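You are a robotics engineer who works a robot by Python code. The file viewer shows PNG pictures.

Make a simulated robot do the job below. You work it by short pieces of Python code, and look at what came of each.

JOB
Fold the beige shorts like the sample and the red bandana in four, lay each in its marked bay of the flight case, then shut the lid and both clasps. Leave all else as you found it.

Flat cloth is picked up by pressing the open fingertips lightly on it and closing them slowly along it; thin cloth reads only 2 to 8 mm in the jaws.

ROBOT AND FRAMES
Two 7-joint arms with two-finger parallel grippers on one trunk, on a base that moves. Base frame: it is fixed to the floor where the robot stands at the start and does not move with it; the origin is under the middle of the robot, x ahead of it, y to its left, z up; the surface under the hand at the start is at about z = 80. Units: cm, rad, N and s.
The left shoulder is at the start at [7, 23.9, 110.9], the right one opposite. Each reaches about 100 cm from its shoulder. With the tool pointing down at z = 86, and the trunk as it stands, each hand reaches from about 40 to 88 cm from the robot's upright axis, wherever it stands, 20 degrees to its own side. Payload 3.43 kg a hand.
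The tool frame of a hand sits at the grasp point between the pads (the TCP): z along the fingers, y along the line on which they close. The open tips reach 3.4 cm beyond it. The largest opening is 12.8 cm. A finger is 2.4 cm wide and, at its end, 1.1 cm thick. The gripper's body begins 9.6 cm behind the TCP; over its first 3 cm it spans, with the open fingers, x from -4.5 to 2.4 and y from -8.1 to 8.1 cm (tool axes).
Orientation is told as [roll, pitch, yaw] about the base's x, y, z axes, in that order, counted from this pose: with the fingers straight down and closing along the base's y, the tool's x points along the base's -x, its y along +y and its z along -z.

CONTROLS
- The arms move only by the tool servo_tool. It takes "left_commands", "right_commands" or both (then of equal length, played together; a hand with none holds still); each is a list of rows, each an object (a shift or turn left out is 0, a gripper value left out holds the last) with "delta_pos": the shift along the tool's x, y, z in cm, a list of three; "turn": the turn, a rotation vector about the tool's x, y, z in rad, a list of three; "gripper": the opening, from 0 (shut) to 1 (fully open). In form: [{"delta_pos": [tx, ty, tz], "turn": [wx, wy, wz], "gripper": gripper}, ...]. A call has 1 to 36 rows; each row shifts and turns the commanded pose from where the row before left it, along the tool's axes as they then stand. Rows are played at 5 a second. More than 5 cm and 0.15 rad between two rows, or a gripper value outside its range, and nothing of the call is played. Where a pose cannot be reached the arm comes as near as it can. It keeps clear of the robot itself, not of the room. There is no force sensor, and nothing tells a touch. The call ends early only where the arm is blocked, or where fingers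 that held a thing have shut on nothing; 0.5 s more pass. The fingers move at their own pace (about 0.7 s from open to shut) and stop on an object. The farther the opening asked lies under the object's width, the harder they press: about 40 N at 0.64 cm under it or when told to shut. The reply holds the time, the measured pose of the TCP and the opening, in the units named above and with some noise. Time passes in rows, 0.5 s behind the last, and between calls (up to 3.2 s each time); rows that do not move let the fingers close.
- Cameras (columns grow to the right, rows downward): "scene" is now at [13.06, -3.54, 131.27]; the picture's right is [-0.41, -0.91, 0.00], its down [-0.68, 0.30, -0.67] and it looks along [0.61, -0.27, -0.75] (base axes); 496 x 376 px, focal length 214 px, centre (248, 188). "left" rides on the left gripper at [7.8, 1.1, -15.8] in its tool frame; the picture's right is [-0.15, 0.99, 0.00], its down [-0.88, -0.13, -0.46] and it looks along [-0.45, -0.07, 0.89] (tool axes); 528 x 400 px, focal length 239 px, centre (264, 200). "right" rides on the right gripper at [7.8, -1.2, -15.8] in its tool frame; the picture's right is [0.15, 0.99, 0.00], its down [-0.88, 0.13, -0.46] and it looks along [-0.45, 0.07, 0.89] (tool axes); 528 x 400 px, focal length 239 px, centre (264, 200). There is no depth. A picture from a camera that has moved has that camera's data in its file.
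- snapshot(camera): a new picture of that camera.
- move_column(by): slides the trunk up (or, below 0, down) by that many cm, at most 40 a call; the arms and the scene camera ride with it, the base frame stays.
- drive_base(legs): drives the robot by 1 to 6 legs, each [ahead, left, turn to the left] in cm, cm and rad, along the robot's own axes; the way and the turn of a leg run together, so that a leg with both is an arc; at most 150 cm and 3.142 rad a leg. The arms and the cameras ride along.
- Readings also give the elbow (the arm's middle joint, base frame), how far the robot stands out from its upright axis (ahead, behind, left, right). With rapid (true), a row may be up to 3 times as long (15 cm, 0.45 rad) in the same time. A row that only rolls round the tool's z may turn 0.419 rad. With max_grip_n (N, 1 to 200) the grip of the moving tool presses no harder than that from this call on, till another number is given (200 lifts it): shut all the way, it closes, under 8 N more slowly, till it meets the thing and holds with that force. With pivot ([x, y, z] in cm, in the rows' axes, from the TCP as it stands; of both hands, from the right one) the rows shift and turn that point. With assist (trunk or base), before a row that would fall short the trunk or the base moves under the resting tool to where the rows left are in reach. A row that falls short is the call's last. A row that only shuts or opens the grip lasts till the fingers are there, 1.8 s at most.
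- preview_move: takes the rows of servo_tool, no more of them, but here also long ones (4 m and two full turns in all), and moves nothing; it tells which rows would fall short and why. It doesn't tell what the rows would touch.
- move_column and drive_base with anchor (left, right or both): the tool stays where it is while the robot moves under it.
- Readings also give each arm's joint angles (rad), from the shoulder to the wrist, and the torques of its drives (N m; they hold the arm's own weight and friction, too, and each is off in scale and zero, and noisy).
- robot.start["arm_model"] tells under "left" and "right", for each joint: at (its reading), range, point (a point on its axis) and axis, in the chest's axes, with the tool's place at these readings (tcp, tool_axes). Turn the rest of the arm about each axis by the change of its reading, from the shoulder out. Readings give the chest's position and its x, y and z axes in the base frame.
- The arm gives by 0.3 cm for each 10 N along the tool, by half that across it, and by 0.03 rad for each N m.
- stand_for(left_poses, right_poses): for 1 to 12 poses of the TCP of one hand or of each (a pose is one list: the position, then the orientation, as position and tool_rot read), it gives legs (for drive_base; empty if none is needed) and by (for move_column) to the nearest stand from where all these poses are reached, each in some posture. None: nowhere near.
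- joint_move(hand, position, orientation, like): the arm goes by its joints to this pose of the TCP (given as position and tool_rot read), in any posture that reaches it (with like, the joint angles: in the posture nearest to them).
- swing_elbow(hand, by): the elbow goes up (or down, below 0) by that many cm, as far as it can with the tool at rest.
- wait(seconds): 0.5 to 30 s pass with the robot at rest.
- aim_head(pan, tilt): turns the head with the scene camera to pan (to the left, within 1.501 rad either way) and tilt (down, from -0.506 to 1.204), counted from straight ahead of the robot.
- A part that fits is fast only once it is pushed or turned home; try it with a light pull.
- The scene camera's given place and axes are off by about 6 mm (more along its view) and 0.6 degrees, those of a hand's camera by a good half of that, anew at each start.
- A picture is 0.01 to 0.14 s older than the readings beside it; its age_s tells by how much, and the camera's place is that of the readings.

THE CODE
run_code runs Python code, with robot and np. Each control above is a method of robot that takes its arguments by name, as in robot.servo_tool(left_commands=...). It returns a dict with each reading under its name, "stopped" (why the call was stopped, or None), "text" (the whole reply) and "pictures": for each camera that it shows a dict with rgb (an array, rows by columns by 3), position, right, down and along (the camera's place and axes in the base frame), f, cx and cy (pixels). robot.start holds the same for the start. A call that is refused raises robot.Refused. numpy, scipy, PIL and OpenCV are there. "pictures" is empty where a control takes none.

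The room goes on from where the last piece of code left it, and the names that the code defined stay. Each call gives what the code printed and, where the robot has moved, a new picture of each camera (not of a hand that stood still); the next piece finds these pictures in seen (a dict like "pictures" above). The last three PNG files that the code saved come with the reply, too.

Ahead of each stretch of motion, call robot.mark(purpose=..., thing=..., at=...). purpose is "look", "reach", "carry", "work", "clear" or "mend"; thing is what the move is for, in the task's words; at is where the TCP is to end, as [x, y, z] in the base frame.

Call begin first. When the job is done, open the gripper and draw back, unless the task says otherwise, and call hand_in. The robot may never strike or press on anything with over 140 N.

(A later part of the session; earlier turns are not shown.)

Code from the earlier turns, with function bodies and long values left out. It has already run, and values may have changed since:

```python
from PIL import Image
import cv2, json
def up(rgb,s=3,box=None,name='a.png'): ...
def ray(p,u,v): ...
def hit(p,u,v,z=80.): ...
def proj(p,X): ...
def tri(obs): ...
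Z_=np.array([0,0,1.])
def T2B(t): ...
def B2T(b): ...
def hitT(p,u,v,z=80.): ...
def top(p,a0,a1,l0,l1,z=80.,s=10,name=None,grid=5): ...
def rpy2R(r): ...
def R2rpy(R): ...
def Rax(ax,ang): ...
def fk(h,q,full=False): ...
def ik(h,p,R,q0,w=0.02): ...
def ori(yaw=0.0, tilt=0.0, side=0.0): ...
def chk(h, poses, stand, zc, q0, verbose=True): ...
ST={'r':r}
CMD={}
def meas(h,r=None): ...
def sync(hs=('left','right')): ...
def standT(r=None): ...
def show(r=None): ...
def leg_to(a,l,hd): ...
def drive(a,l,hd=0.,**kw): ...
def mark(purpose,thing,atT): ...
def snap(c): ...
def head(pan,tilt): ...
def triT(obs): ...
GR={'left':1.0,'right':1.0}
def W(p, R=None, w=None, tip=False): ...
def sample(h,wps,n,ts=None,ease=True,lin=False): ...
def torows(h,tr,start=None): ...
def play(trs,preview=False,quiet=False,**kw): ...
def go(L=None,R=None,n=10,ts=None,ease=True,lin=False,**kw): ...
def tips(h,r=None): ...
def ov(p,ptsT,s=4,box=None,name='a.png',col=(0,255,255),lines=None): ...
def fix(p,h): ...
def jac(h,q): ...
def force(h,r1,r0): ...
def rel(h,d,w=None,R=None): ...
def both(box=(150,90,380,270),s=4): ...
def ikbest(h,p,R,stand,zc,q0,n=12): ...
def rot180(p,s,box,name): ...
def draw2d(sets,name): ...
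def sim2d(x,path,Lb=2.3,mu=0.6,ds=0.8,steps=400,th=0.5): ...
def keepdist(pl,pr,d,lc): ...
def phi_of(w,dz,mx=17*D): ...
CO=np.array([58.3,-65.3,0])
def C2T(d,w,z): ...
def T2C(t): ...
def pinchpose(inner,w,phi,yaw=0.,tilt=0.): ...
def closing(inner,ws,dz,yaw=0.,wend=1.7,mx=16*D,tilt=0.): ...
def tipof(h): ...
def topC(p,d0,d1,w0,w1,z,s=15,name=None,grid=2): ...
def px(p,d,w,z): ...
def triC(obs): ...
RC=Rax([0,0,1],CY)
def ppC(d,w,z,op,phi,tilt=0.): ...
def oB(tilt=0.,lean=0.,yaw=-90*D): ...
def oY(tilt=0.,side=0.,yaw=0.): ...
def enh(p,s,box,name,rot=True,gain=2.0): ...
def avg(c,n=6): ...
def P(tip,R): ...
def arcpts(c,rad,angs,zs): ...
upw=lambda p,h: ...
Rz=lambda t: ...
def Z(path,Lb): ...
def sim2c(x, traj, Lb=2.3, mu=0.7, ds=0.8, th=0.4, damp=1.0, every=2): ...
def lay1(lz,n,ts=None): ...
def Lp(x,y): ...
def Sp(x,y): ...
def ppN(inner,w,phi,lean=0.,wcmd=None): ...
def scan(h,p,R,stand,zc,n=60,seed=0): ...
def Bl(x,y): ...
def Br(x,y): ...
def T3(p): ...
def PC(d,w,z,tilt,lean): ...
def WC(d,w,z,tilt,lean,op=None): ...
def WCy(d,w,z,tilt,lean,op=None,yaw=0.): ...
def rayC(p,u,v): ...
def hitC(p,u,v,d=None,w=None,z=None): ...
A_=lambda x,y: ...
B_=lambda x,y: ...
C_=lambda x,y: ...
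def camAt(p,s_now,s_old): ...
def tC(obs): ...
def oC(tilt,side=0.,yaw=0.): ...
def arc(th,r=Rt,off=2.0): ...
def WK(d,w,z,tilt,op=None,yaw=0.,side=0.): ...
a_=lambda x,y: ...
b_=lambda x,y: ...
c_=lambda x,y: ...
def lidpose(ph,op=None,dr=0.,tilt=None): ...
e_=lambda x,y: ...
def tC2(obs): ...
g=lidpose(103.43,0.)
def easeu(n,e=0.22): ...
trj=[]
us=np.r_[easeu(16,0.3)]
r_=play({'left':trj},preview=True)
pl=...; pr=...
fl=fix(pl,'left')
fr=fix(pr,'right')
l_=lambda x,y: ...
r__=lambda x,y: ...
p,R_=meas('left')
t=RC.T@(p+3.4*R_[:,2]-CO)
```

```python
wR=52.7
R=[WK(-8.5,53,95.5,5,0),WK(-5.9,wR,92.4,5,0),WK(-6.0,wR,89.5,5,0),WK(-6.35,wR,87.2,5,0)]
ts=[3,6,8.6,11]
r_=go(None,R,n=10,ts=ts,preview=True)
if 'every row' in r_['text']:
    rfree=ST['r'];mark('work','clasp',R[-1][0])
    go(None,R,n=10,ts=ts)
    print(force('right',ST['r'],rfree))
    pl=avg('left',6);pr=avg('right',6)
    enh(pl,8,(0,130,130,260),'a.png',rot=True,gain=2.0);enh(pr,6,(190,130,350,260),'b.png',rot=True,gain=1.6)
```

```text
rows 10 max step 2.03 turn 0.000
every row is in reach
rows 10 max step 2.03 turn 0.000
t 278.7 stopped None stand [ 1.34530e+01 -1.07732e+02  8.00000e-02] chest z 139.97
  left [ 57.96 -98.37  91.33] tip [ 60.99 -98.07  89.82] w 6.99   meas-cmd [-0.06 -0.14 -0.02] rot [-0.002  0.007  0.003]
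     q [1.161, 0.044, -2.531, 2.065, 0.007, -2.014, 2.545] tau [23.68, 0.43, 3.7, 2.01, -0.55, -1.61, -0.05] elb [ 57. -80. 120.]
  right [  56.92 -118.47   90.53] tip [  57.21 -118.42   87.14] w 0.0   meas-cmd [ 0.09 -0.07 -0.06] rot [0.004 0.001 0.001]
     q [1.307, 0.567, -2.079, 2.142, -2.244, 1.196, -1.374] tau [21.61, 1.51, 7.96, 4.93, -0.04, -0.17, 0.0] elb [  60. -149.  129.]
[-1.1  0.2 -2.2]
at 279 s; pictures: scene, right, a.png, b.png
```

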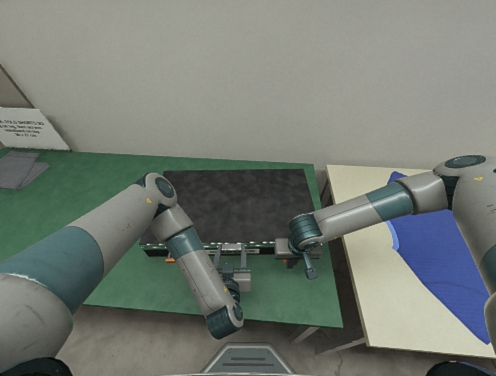

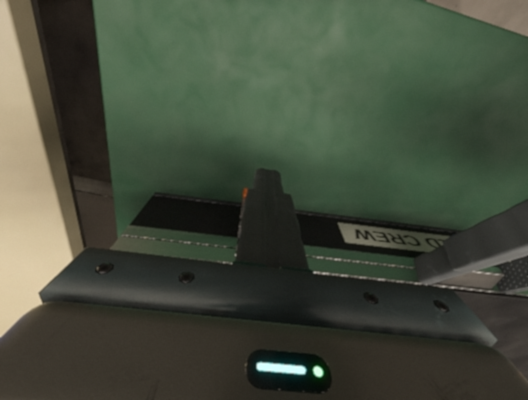

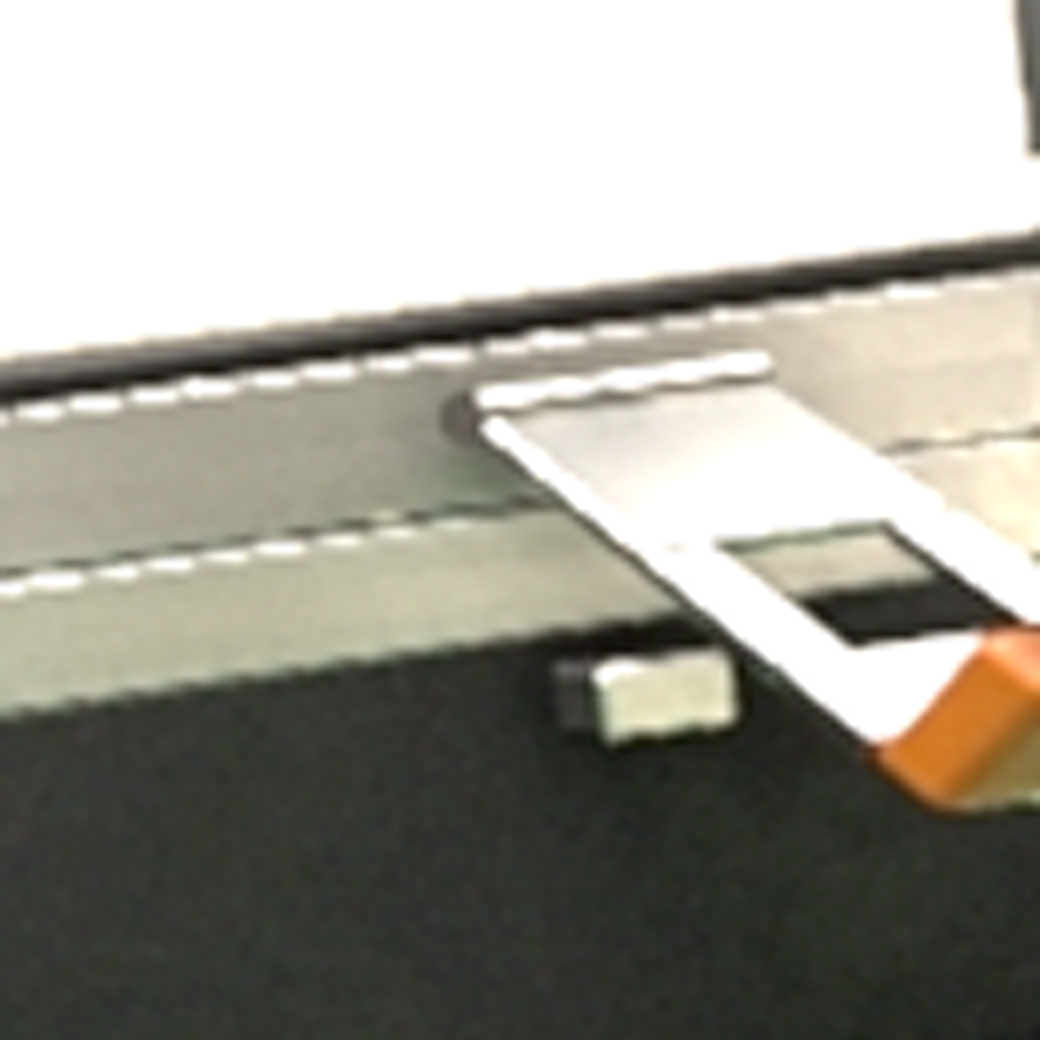

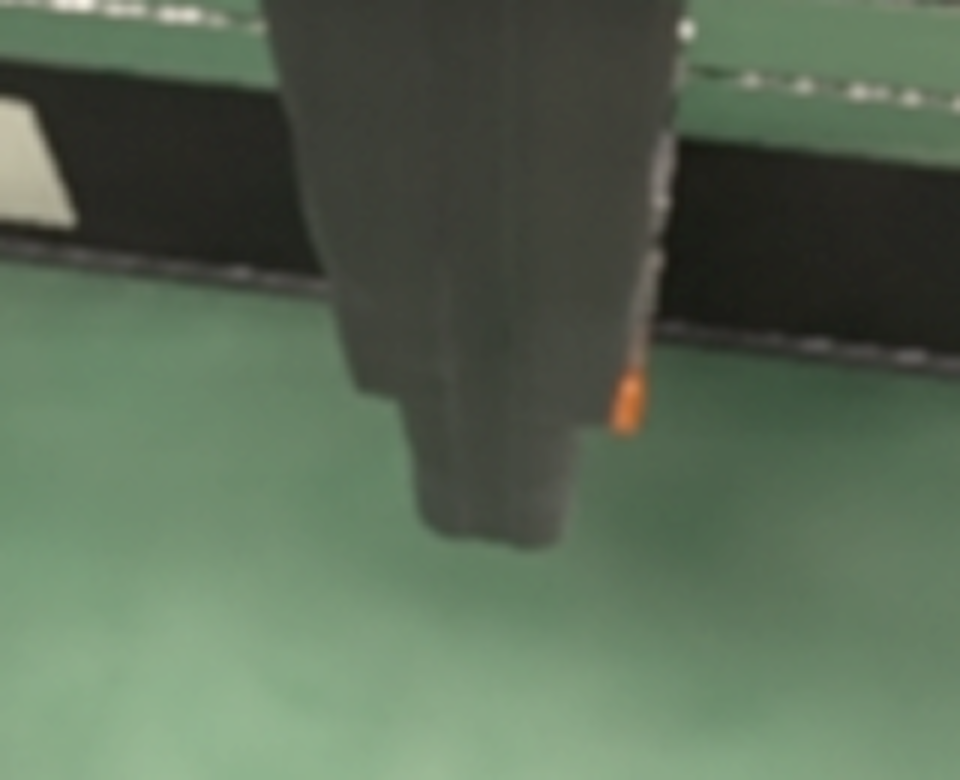

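```python
print(hitC(fix(pr,'right'),242,193,z=86.9),hitC(fix(pl,'left'),130-880/8-.5,260-748/8-.5,w=51.1))
R=[WK(-6.35,wR,85.6,5,0),WK(-5.2,wR,83.8,4,0),WK(-3.7,wR,82.9,3,0),WK(-2.8,wR,82.7,3,0)]
mark('work','clasp',R[-1][0])
go(None,R,n=9,ts=[2,4,6,8])
print(force('right',ST['r'],rfree))
pl=avg('left',6);pr=avg('right',6)
enh(pl,8,(0,110,130,240),'a.png',rot=True,gain=2.0);enh(pr,6,(190,130,350,260),'b.png',rot=True,gain=1.6)
```

```text
[-4.76 54.78 86.9 ] [-4.06 51.1  86.34]
rows 9 max step 1.32 turn 0.010
t 280.9 stopped None stand [ 1.34440e+01 -1.07735e+02  8.00000e-02] chest z 140.03
  left [ 57.96 -98.37  91.33] tip [ 60.99 -98.07  89.82] w 6.99   meas-cmd [-0.06 -0.14 -0.02] rot [-0.002  0.007  0.003]
     q [1.159, 0.044, -2.531, 2.063, 0.007, -2.012, 2.545] tau [23.34, 0.43, 4.01, 1.96, -0.72, -1.6, 0.05] elb [ 57. -80. 120.]
  right [  60.55 -118.08   86.03] tip [  60.72 -118.05   82.63] w 0.0   meas-cmd [ 0.07 -0.05 -0.07] rot [0.004 0.002 0.002]
     q [1.276, 0.524, -2.096, 1.936, -2.171, 1.075, -1.511] tau [24.07, 1.77, 8.74, 4.28, 0.01, -0.16, -0.05] elb [  60. -147.  127.]
[-2.9  0.8 -5.2]
at 281 s; pictures: scene, right, a.png, b.png
```

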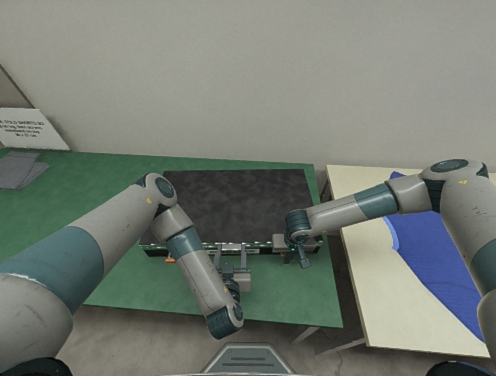

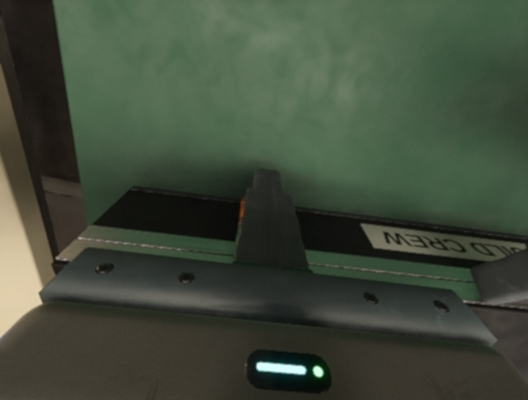

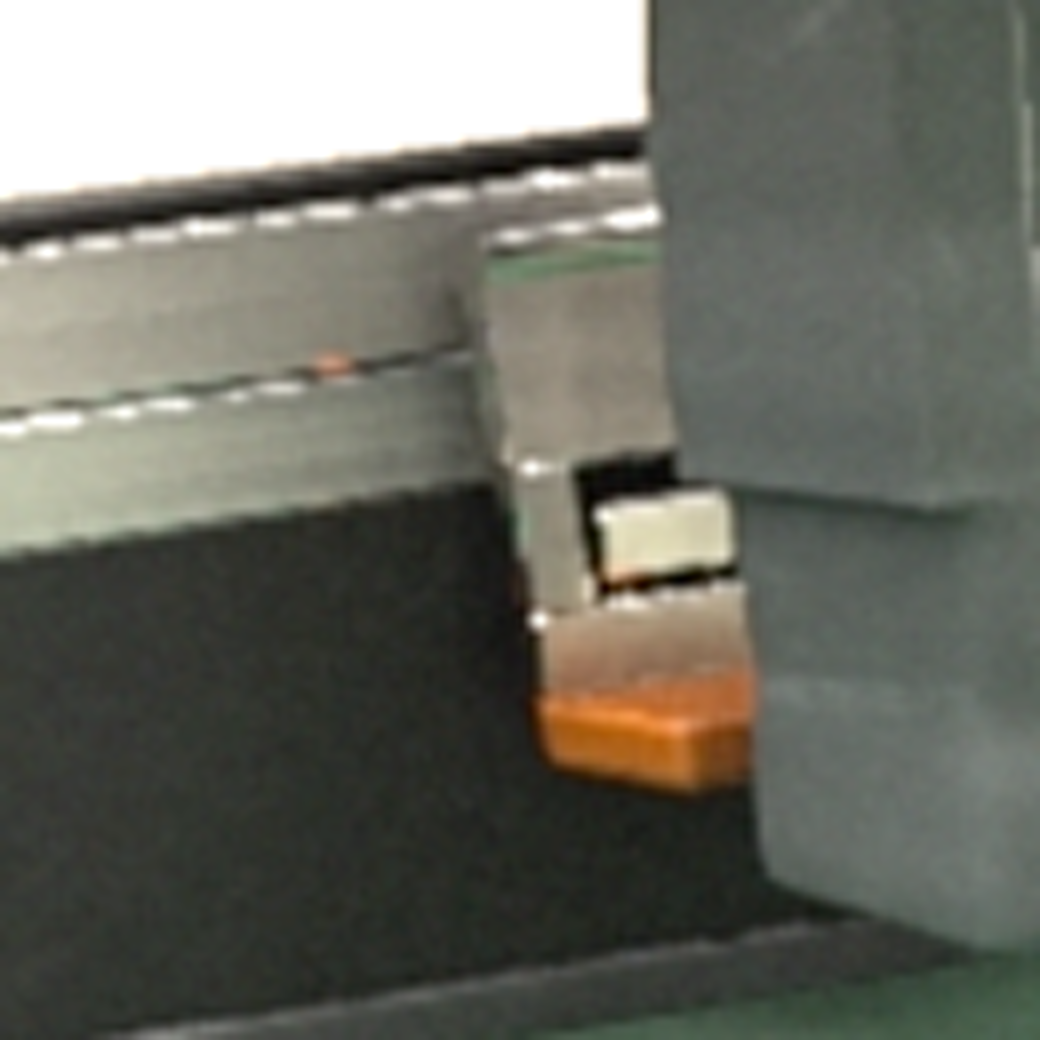

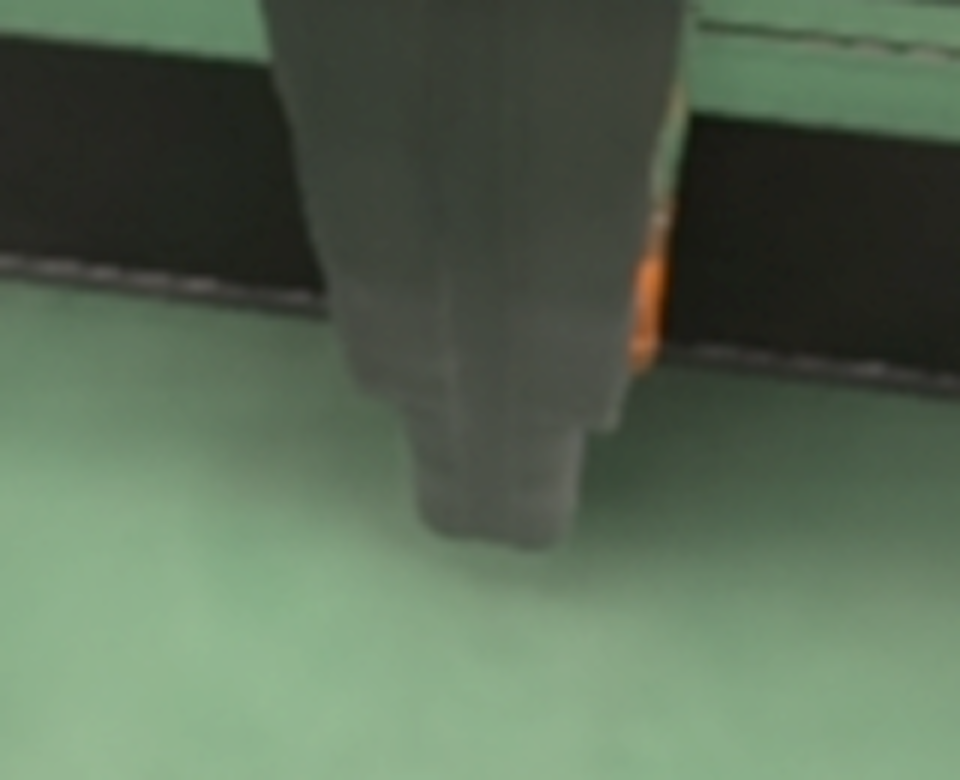

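```python
rfree=ST['r'];p_before=pl
go(None,[WK(-2.2,wR,82.7,3,0)],n=3)
print(force('right',ST['r'],rfree),force('left',ST['r'],rfree))
pl=avg('left',6)
f=lambda p:cv2.resize(np.ascontiguousarray(np.clip(255*(p['rgb'][125:225,15:90]/255*2.0)**0.8,0,255).astype(np.uint8)[::-1,::-1]),None,fx=10,fy=10,interpolation=cv2.INTER_CUBIC)
Image.fromarray(np.hstack([f(p_before),f(pl)])).save('a.png')
```

```text
rows 3 max step 0.26 turn 0.000
t 281.6 stopped None stand [ 1.34440e+01 -1.07735e+02  8.00000e-02] chest z 140.03
  left [ 57.96 -98.37  91.33] tip [ 60.99 -98.07  89.82] w 6.99   meas-cmd [-0.06 -0.14 -0.02] rot [-0.002  0.007  0.002]
     q [1.159, 0.044, -2.531, 2.063, 0.007, -2.011, 2.545] tau [23.29, 0.2, 4.09, 2.06, -0.57, -1.75, -0.07] elb [ 56. -80. 120.]
  right [  60.81 -118.04   86.02] tip [  60.96 -118.02   82.62] w 0.0   meas-cmd [-0.27 -0.06 -0.08] rot [0.002 0.006 0.002]
     q [1.278, 0.52, -2.094, 1.925, -2.159, 1.072, -1.524] tau [26.25, 1.67, 9.85, 2.53, -0.96, -0.21, -0.08] elb [  60. -147.  127.]
[-4.5 -1.1  1. ] [ 0.4  0.1 -0.5]
at 282 s; pictures: scene, a.png
```

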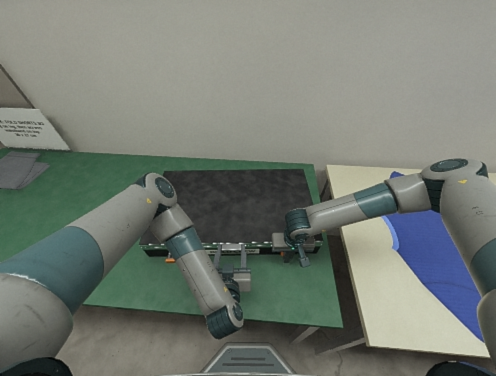

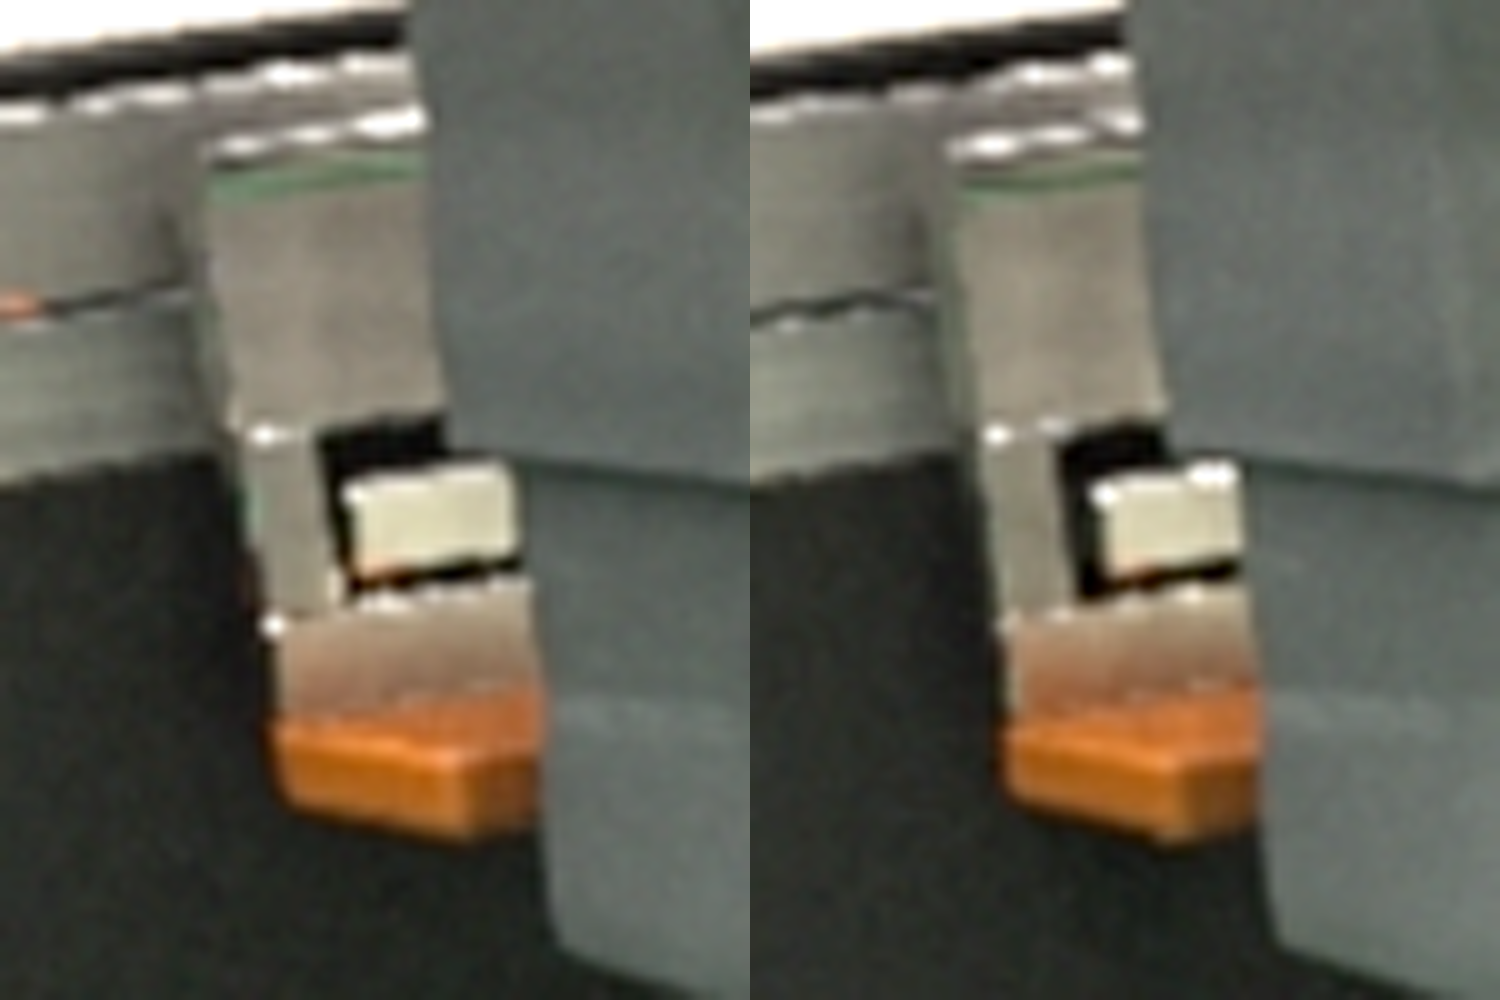

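```python
fl=fix(pl,'left')
g_=lambda x,y:(90-(x-750)/10-.5,225-y/10-.5)
for nm,xy in(('top',(957,190)),('win hi',(983,435)),('win lo',(1003,625)),('lip in',(1008,738)),('lip out',(1178,765)),('stud',(1098,485))):
    print(nm,hitC(fl,*g_(*xy),w=51.1 if nm!='stud' else 52.0))
```

```text
top [-0.18 51.1  89.52]
win hi [-0.1  51.1  87.21]
win lo [-4.00e-02  5.11e+01  8.54e+01]
lip in [8.000e-02 5.110e+01 8.431e+01]
lip out [-1.61 51.1  84.41]
stud [-0.27 52.   86.63]
at 282 s; pictures: none, as the robot has not moved
```

```python
p_before=pl
go(None,[WK(-1.5,wR,82.7,3,0)],n=3)
print(force('right',ST['r'],rfree),force('left',ST['r'],rfree))
pl=avg('left',6)
Image.fromarray(np.hstack([f(p_before),f(pl)])).save('a.png')
```

```text
rows 3 max step 0.30 turn 0.000
t 282.5 stopped None stand [ 1.34250e+01 -1.07742e+02  8.00000e-02] chest z 140.03
  left [ 57.95 -98.38  91.33] tip [ 60.98 -98.07  89.82] w 6.96   meas-cmd [-0.07 -0.14 -0.02] rot [-0.001  0.005  0.003]
     q [1.161, 0.045, -2.529, 2.059, 0.009, -2.005, 2.543] tau [23.11, -0.14, 4.64, 2.36, -0.66, -1.72, -0.1] elb [ 56. -80. 120.]
  right [  60.86 -118.04   86.04] tip [  60.96 -118.02   82.64] w 0.0   meas-cmd [-0.92 -0.12 -0.06] rot [0.001 0.022 0.004]
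     q [1.281, 0.517, -2.093, 1.908, -2.128, 1.063, -1.55] tau [32.93, 2.21, 13.74, -2.84, -3.95, -0.45, -0.03] elb [  60. -147.  128.]
[-18.1  -3.8   3. ] [ 1.   0.8 -1.1]
at 283 s; pictures: scene, a.png
```

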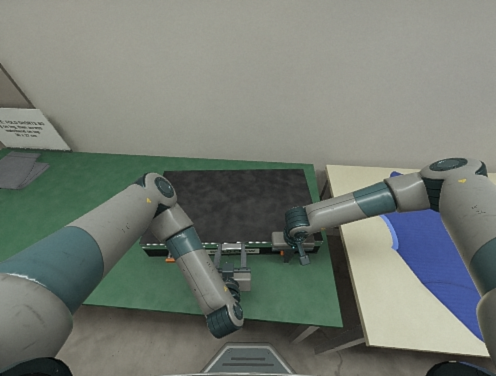

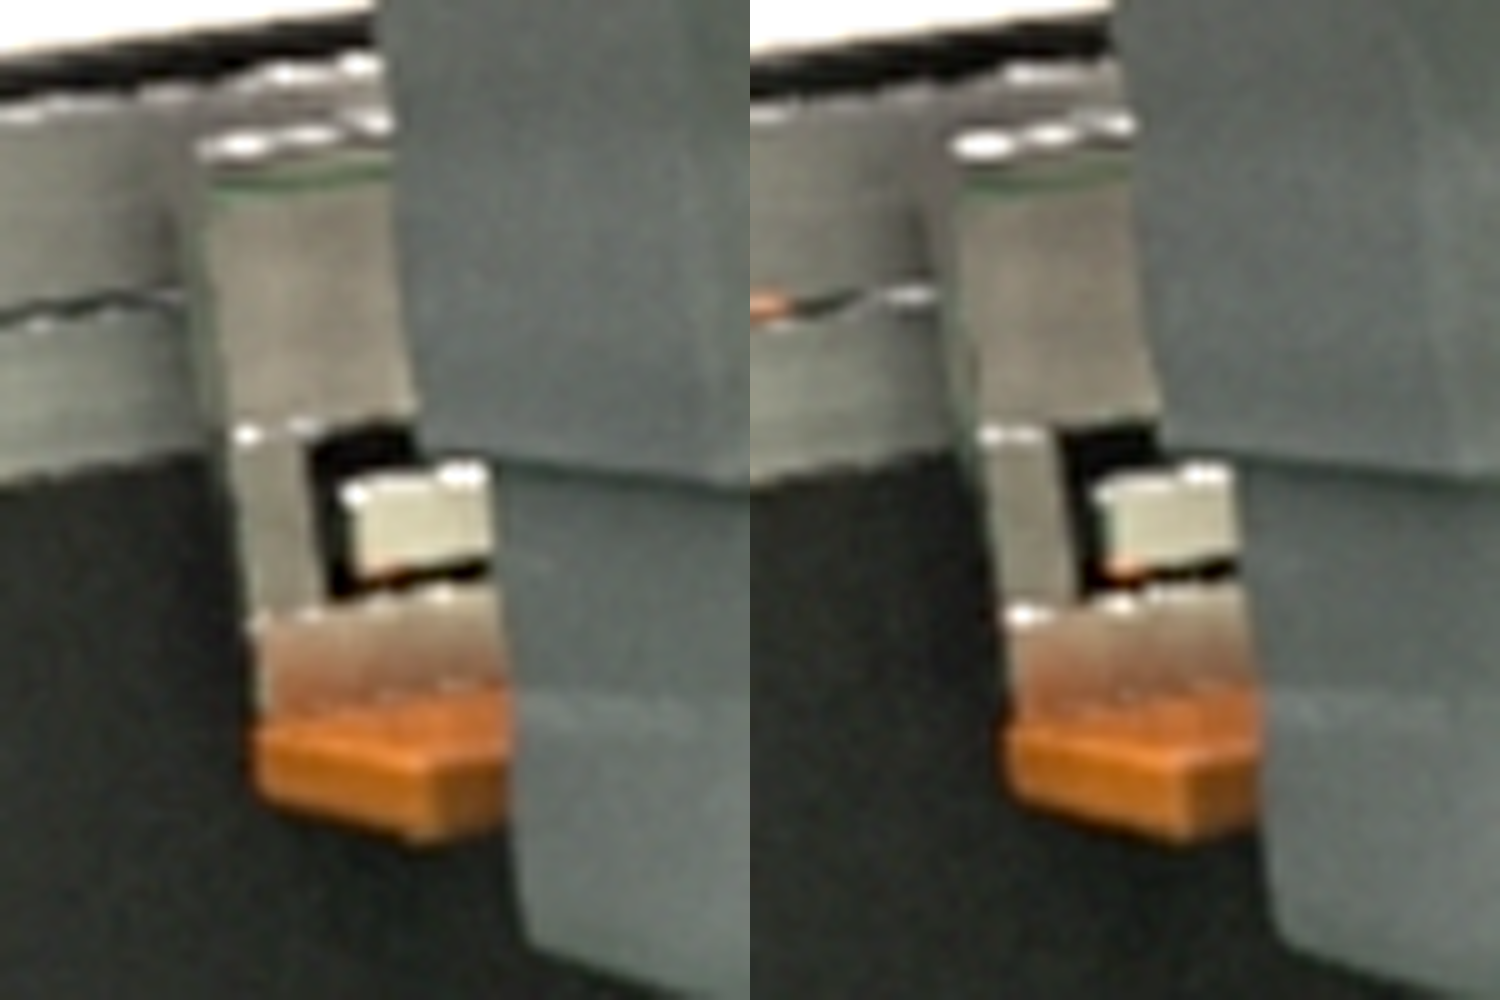

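```python
p_before=pl;rfree=ST['r']
R=[WK(-5.5,wR,83.5,3,0),WK(-9.5,53.2,88,5,4),WK(-11,53.5,94,5,9)]
tr2=sample('right',R,9,[3,6,9])
c0=CMD['left']
tl_=[(c0[0]+Z_*z,c0[1],0.) for z in(0,0,0,0,0.2,0.5,0.8,1.0,1.0)]
r_=play({'left':tl_,'right':tr2},preview=True)
if 'every row' in r_['text']:
    mark('work','lid',tl_[-1][0])
    play({'left':tl_,'right':tr2})
    print(force('left',ST['r'],rfree))
    pl=avg('left',6);pr=avg('right',6)
    f=lambda p:cv2.resize(np.ascontiguousarray(np.clip(255*(p['rgb'][125:225,0:90]/255*2.0)**0.8,0,255).astype(np.uint8)[::-1,::-1]),None,fx=9,fy=9,interpolation=cv2.INTER_CUBIC)
    Image.fromarray(np.hstack([f(p_before),f(pl)])).save('a.png');enh(pr,7,(170,150,370,265),'b.png',rot=True,gain=1.6)
```

```text
rows 9 max step 2.89 turn 0.015
every row is in reach
rows 9 max step 2.89 turn 0.015
t 285.0 stopped None stand [ 1.34440e+01 -1.07735e+02  8.00000e-02] chest z 139.97
  left [ 58.07 -98.37  92.13] tip [ 61.1  -98.05  90.61] w 6.96   meas-cmd [ 0.05 -0.13 -0.22] rot [0.002 0.01  0.005]
     q [1.093, 0.147, -2.403, 2.089, -0.115, -2.014, 2.361] tau [24.54, 1.22, 5.61, 3.14, -1.4, -3.07, -0.01] elb [ 55. -76. 118.]
  right [  52.31 -119.71   97.3 ] tip [  52.61 -119.68   93.91] w 9.0   meas-cmd [ 0.03 -0.06 -0.09] rot [-0.002 -0.004  0.   ]
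     q [1.382, 0.607, -2.054, 2.388, -2.217, 1.333, -1.243] tau [21.17, 1.25, 7.53, 5.12, 0.17, -0.12, -0.09] elb [  60. -150.  132.]
[ 2.1 -3.1 -6.9]
at 285 s; pictures: scene, right, left, a.png, b.png
```

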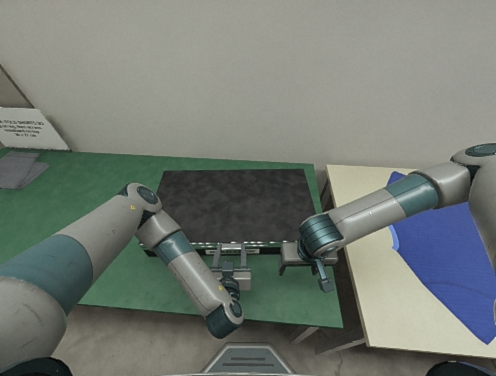

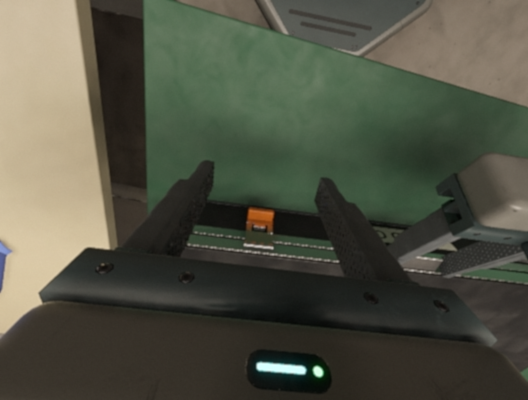

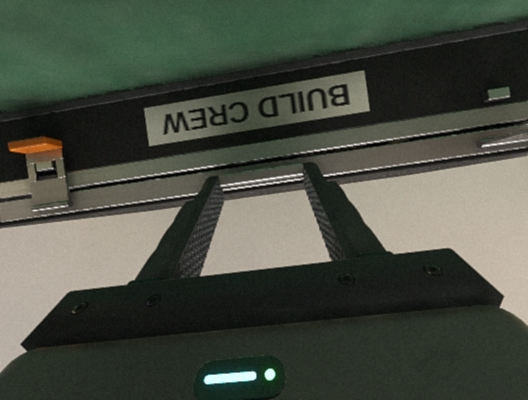

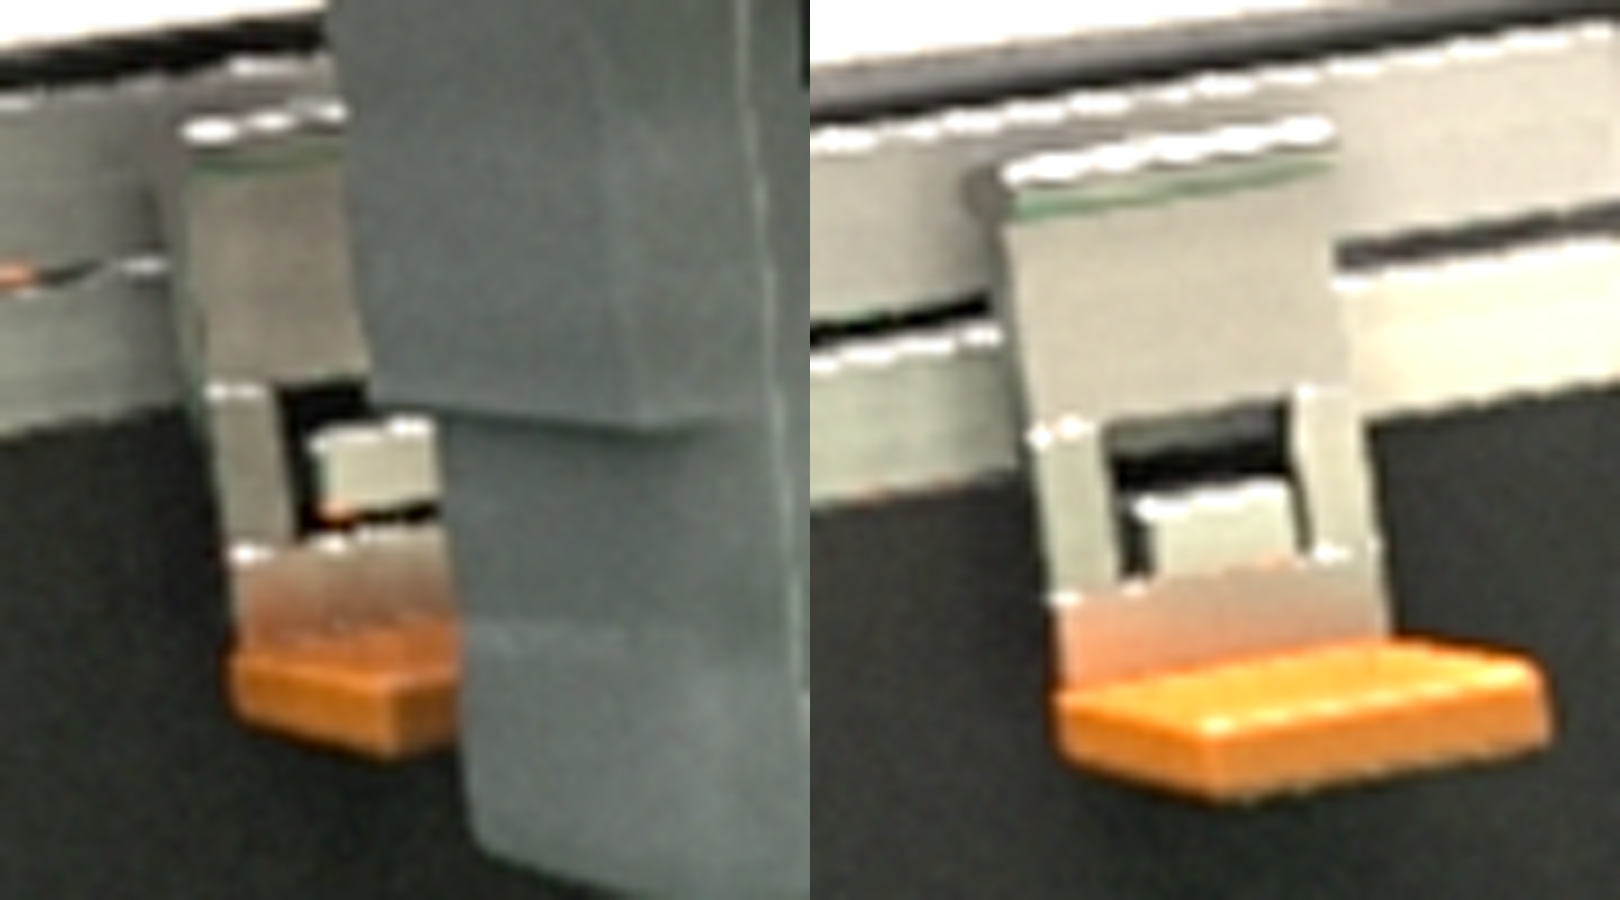

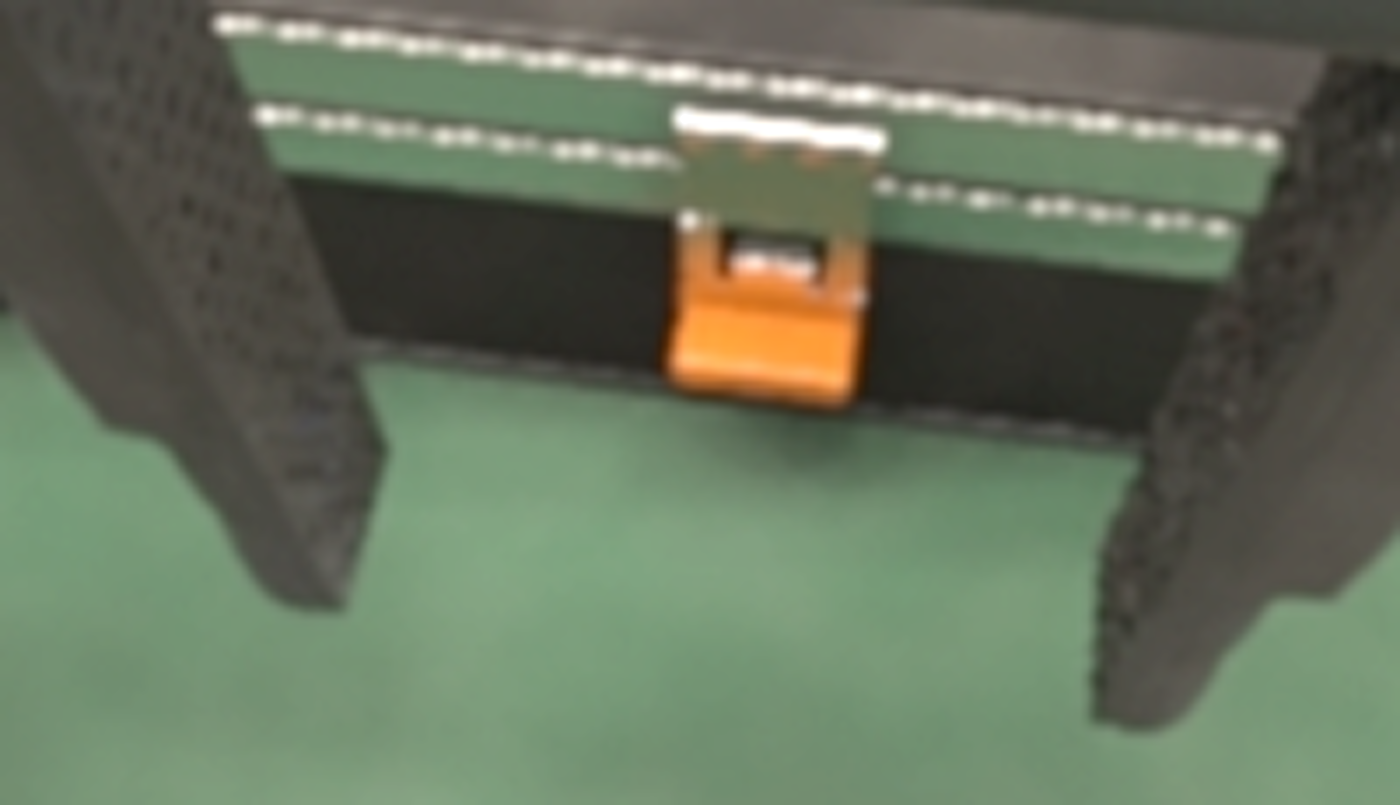

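```python
pl=avg('left',16);fl=fix(pl,'left');fb=fix(p_before,'left')
g2=lambda x,y:(90-(x-810)/9-.5,225-y/9-.5);g1=lambda x,y:(90-x/9-.5,225-y/9-.5)
for nm,a,b in(('top',(187,175),(1012,222)),('win hi',(208,390),(1037,437)),('win lo',(232,553),(1055,600)),('lip in',(232,658),(1058,705)),('lip out',(385,683),(1205,727)),('stud',(313,438),(1137,503))):
    w=51.1 if nm!='stud' else 52.0
    print(nm,hitC(fb,*g1(*a),w=w),hitC(fl,*g2(*b),w=w))
print('parting',hitC(fb,*g1(60,275),d=0.3),hitC(fl,*g2(870,322),d=0.3),hitC(fl,*g2(870,350),d=0.3))
enh(pl,16,(0,130,80,215),'a.png',rot=True,gain=1.3);enh(pl,8,(190,140,340,215),'b.png',rot=True,gain=1.6)
```

```text
top [-0.16 51.1  89.47] [-0.15 51.1  89.71]
win hi [-5.000e-02  5.110e+01  8.721e+01] [-0.09 51.1  87.46]
win lo [-7.00e-02  5.11e+01  8.55e+01] [-4.000e-02  5.110e+01  8.575e+01]
lip in [ 0.11 51.1  84.37] [ 0.09 51.1  84.62]
lip out [-1.58 51.1  84.46] [-1.52 51.1  84.77]
stud [-0.23 52.   86.6 ] [-0.18 52.   86.65]
parting [ 0.3  49.96 88.57] [ 0.3  49.8  88.82] [ 0.3  49.76 88.53]
at 285 s; pictures: a.png, b.png
```

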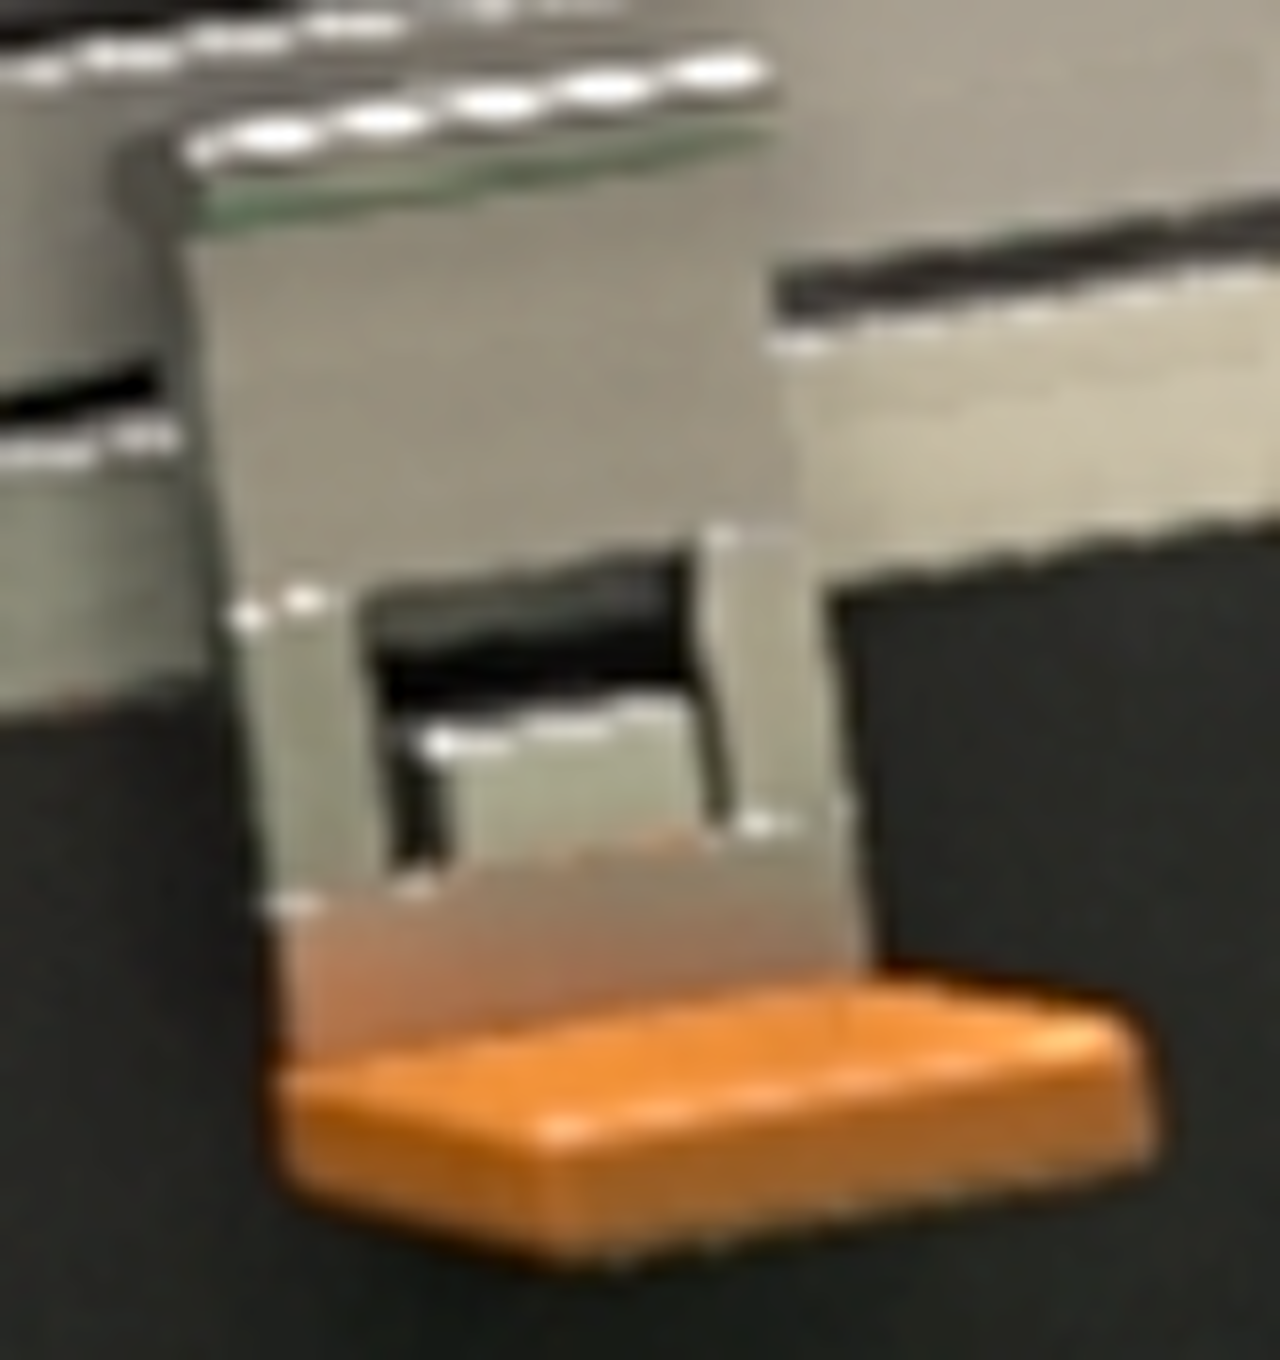

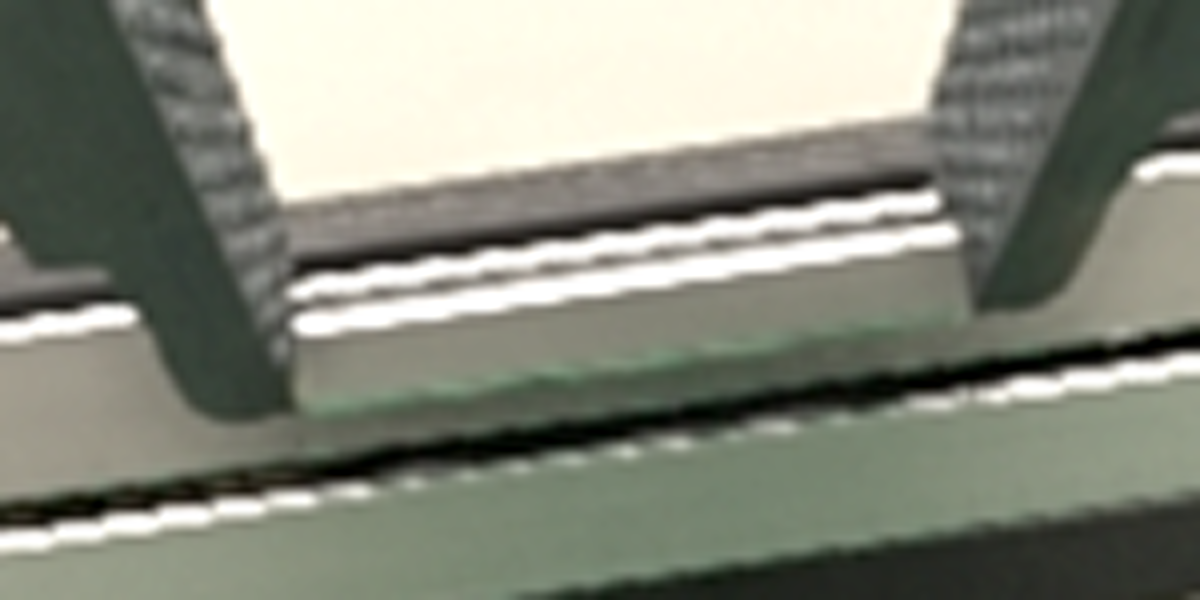

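```python
wL=12.9;dd=-0.3
c1=(c0[0]+Z_*0.35,c0[1])
mark('clear','lid',c1[0])
pre=[(c1[0]+Z_*0.25,c1[1],0.),(c1[0],c1[1],0.),(c1[0],c1[1],8.6/12.8)]
sv=CMD['left'],GR['left'];CMD['left']=c1;GR['left']=8.6/12.8
L=[WK(-4.0,32.3,92.3,58,8.6),WK(-7,24,96.5,35,3.5),WK(-6.4,14.2,95,12,0),WK(-5.9+dd,wL,92.4,6,0),WK(-6.0+dd,wL,89.5,5,0),WK(-6.35+dd,wL,87.2,5,0)]
trj=sample('left',L,19,ts=[2.5,6.5,10.5,13,15.3,17.5])
CMD['left'],GR['left']=sv
r_=play({'left':pre+trj},preview=True)
if 'every row' in r_['text']:
    play({'left':pre},max_grip_n=200,quiet=True);print(ST['r']['left_width'])
    mark('work','clasp',L[-1][0])
    play({'left':trj})
    pl=avg('left',6);pr=avg('right',6)
    enh(pl,6,(180,130,340,260),'a.png',rot=True,gain=1.6);enh(pr,5,(200,150,528,310),'b.png',rot=True,gain=1.6)
```

```text
rows 22 max step 3.53 turn 0.119
left hand would fall short: row 10, 11, 12 (row 10: joint 4 at its end (1 is at the shoulder); short by 0.3 cm and 0.017 rad; another posture of the arm reaches the last pose; with assist the robot looks for a place from which the rows are in reach)
at 285 s; pictures: scene
```

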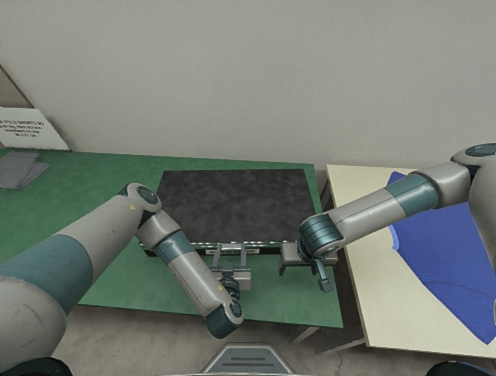

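```python
sv=CMD['left'],GR['left'];CMD['left']=c1;GR['left']=8.6/12.8
L=[WK(-2.8,32.4,92.0,57,8.6),WK(-4.2,25.5,94.5,31,3.5),WK(-5.7,15.0,94.3,10,0),WK(-5.9+dd,wL,92.4,6,0),WK(-6.0+dd,wL,89.5,5,0),WK(-6.35+dd,wL,87.2,5,0)]
trj=sample('left',L,19,ts=[2.5,6.8,10.8,13,15.3,17.5])
CMD['left'],GR['left']=sv
r_=play({'left':pre+trj},preview=True)
if 'every row' in r_['text']:
    mark('clear','lid',c1[0])
    play({'left':pre},max_grip_n=200,quiet=True);print(ST['r']['left_width'])
    mark('work','clasp',L[-1][0])
    play({'left':trj})
    pl=avg('left',6);pr=avg('right',6)
    enh(pl,6,(180,130,340,260),'a.png',rot=True,gain=1.6);enh(pr,5,(200,150,528,310),'b.png',rot=True,gain=1.6)
```

```text
rows 22 max step 3.63 turn 0.125
every row is in reach
8.55
rows 19 max step 3.63 turn 0.125
t 291.6 stopped None stand [ 1.34440e+01 -1.07735e+02  8.00000e-02] chest z 140.02
  left [ 52.75 -78.88  90.6 ] tip [ 53.04 -78.86  87.21] w 0.0   meas-cmd [ 0.1  -0.06  0.01] rot [-0.004  0.001 -0.002]
     q [1.208, 0.906, -1.972, 2.201, 0.848, -1.178, 1.522] tau [18.54, 3.87, 6.44, 2.8, -0.04, -0.01, 0.11] elb [ 42. -50. 129.]
  right [  52.32 -119.56   97.33] tip [  52.63 -119.54   93.94] w 9.0   meas-cmd [ 0.04  0.08 -0.06] rot [-0.003 -0.004 -0.   ]
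     q [1.382, 0.607, -2.056, 2.384, -2.217, 1.332, -1.246] tau [21.01, 1.82, 7.38, 5.25, 0.04, -0.06, -0.02] elb [  60. -150.  132.]
at 292 s; pictures: scene, left, a.png, b.png
```

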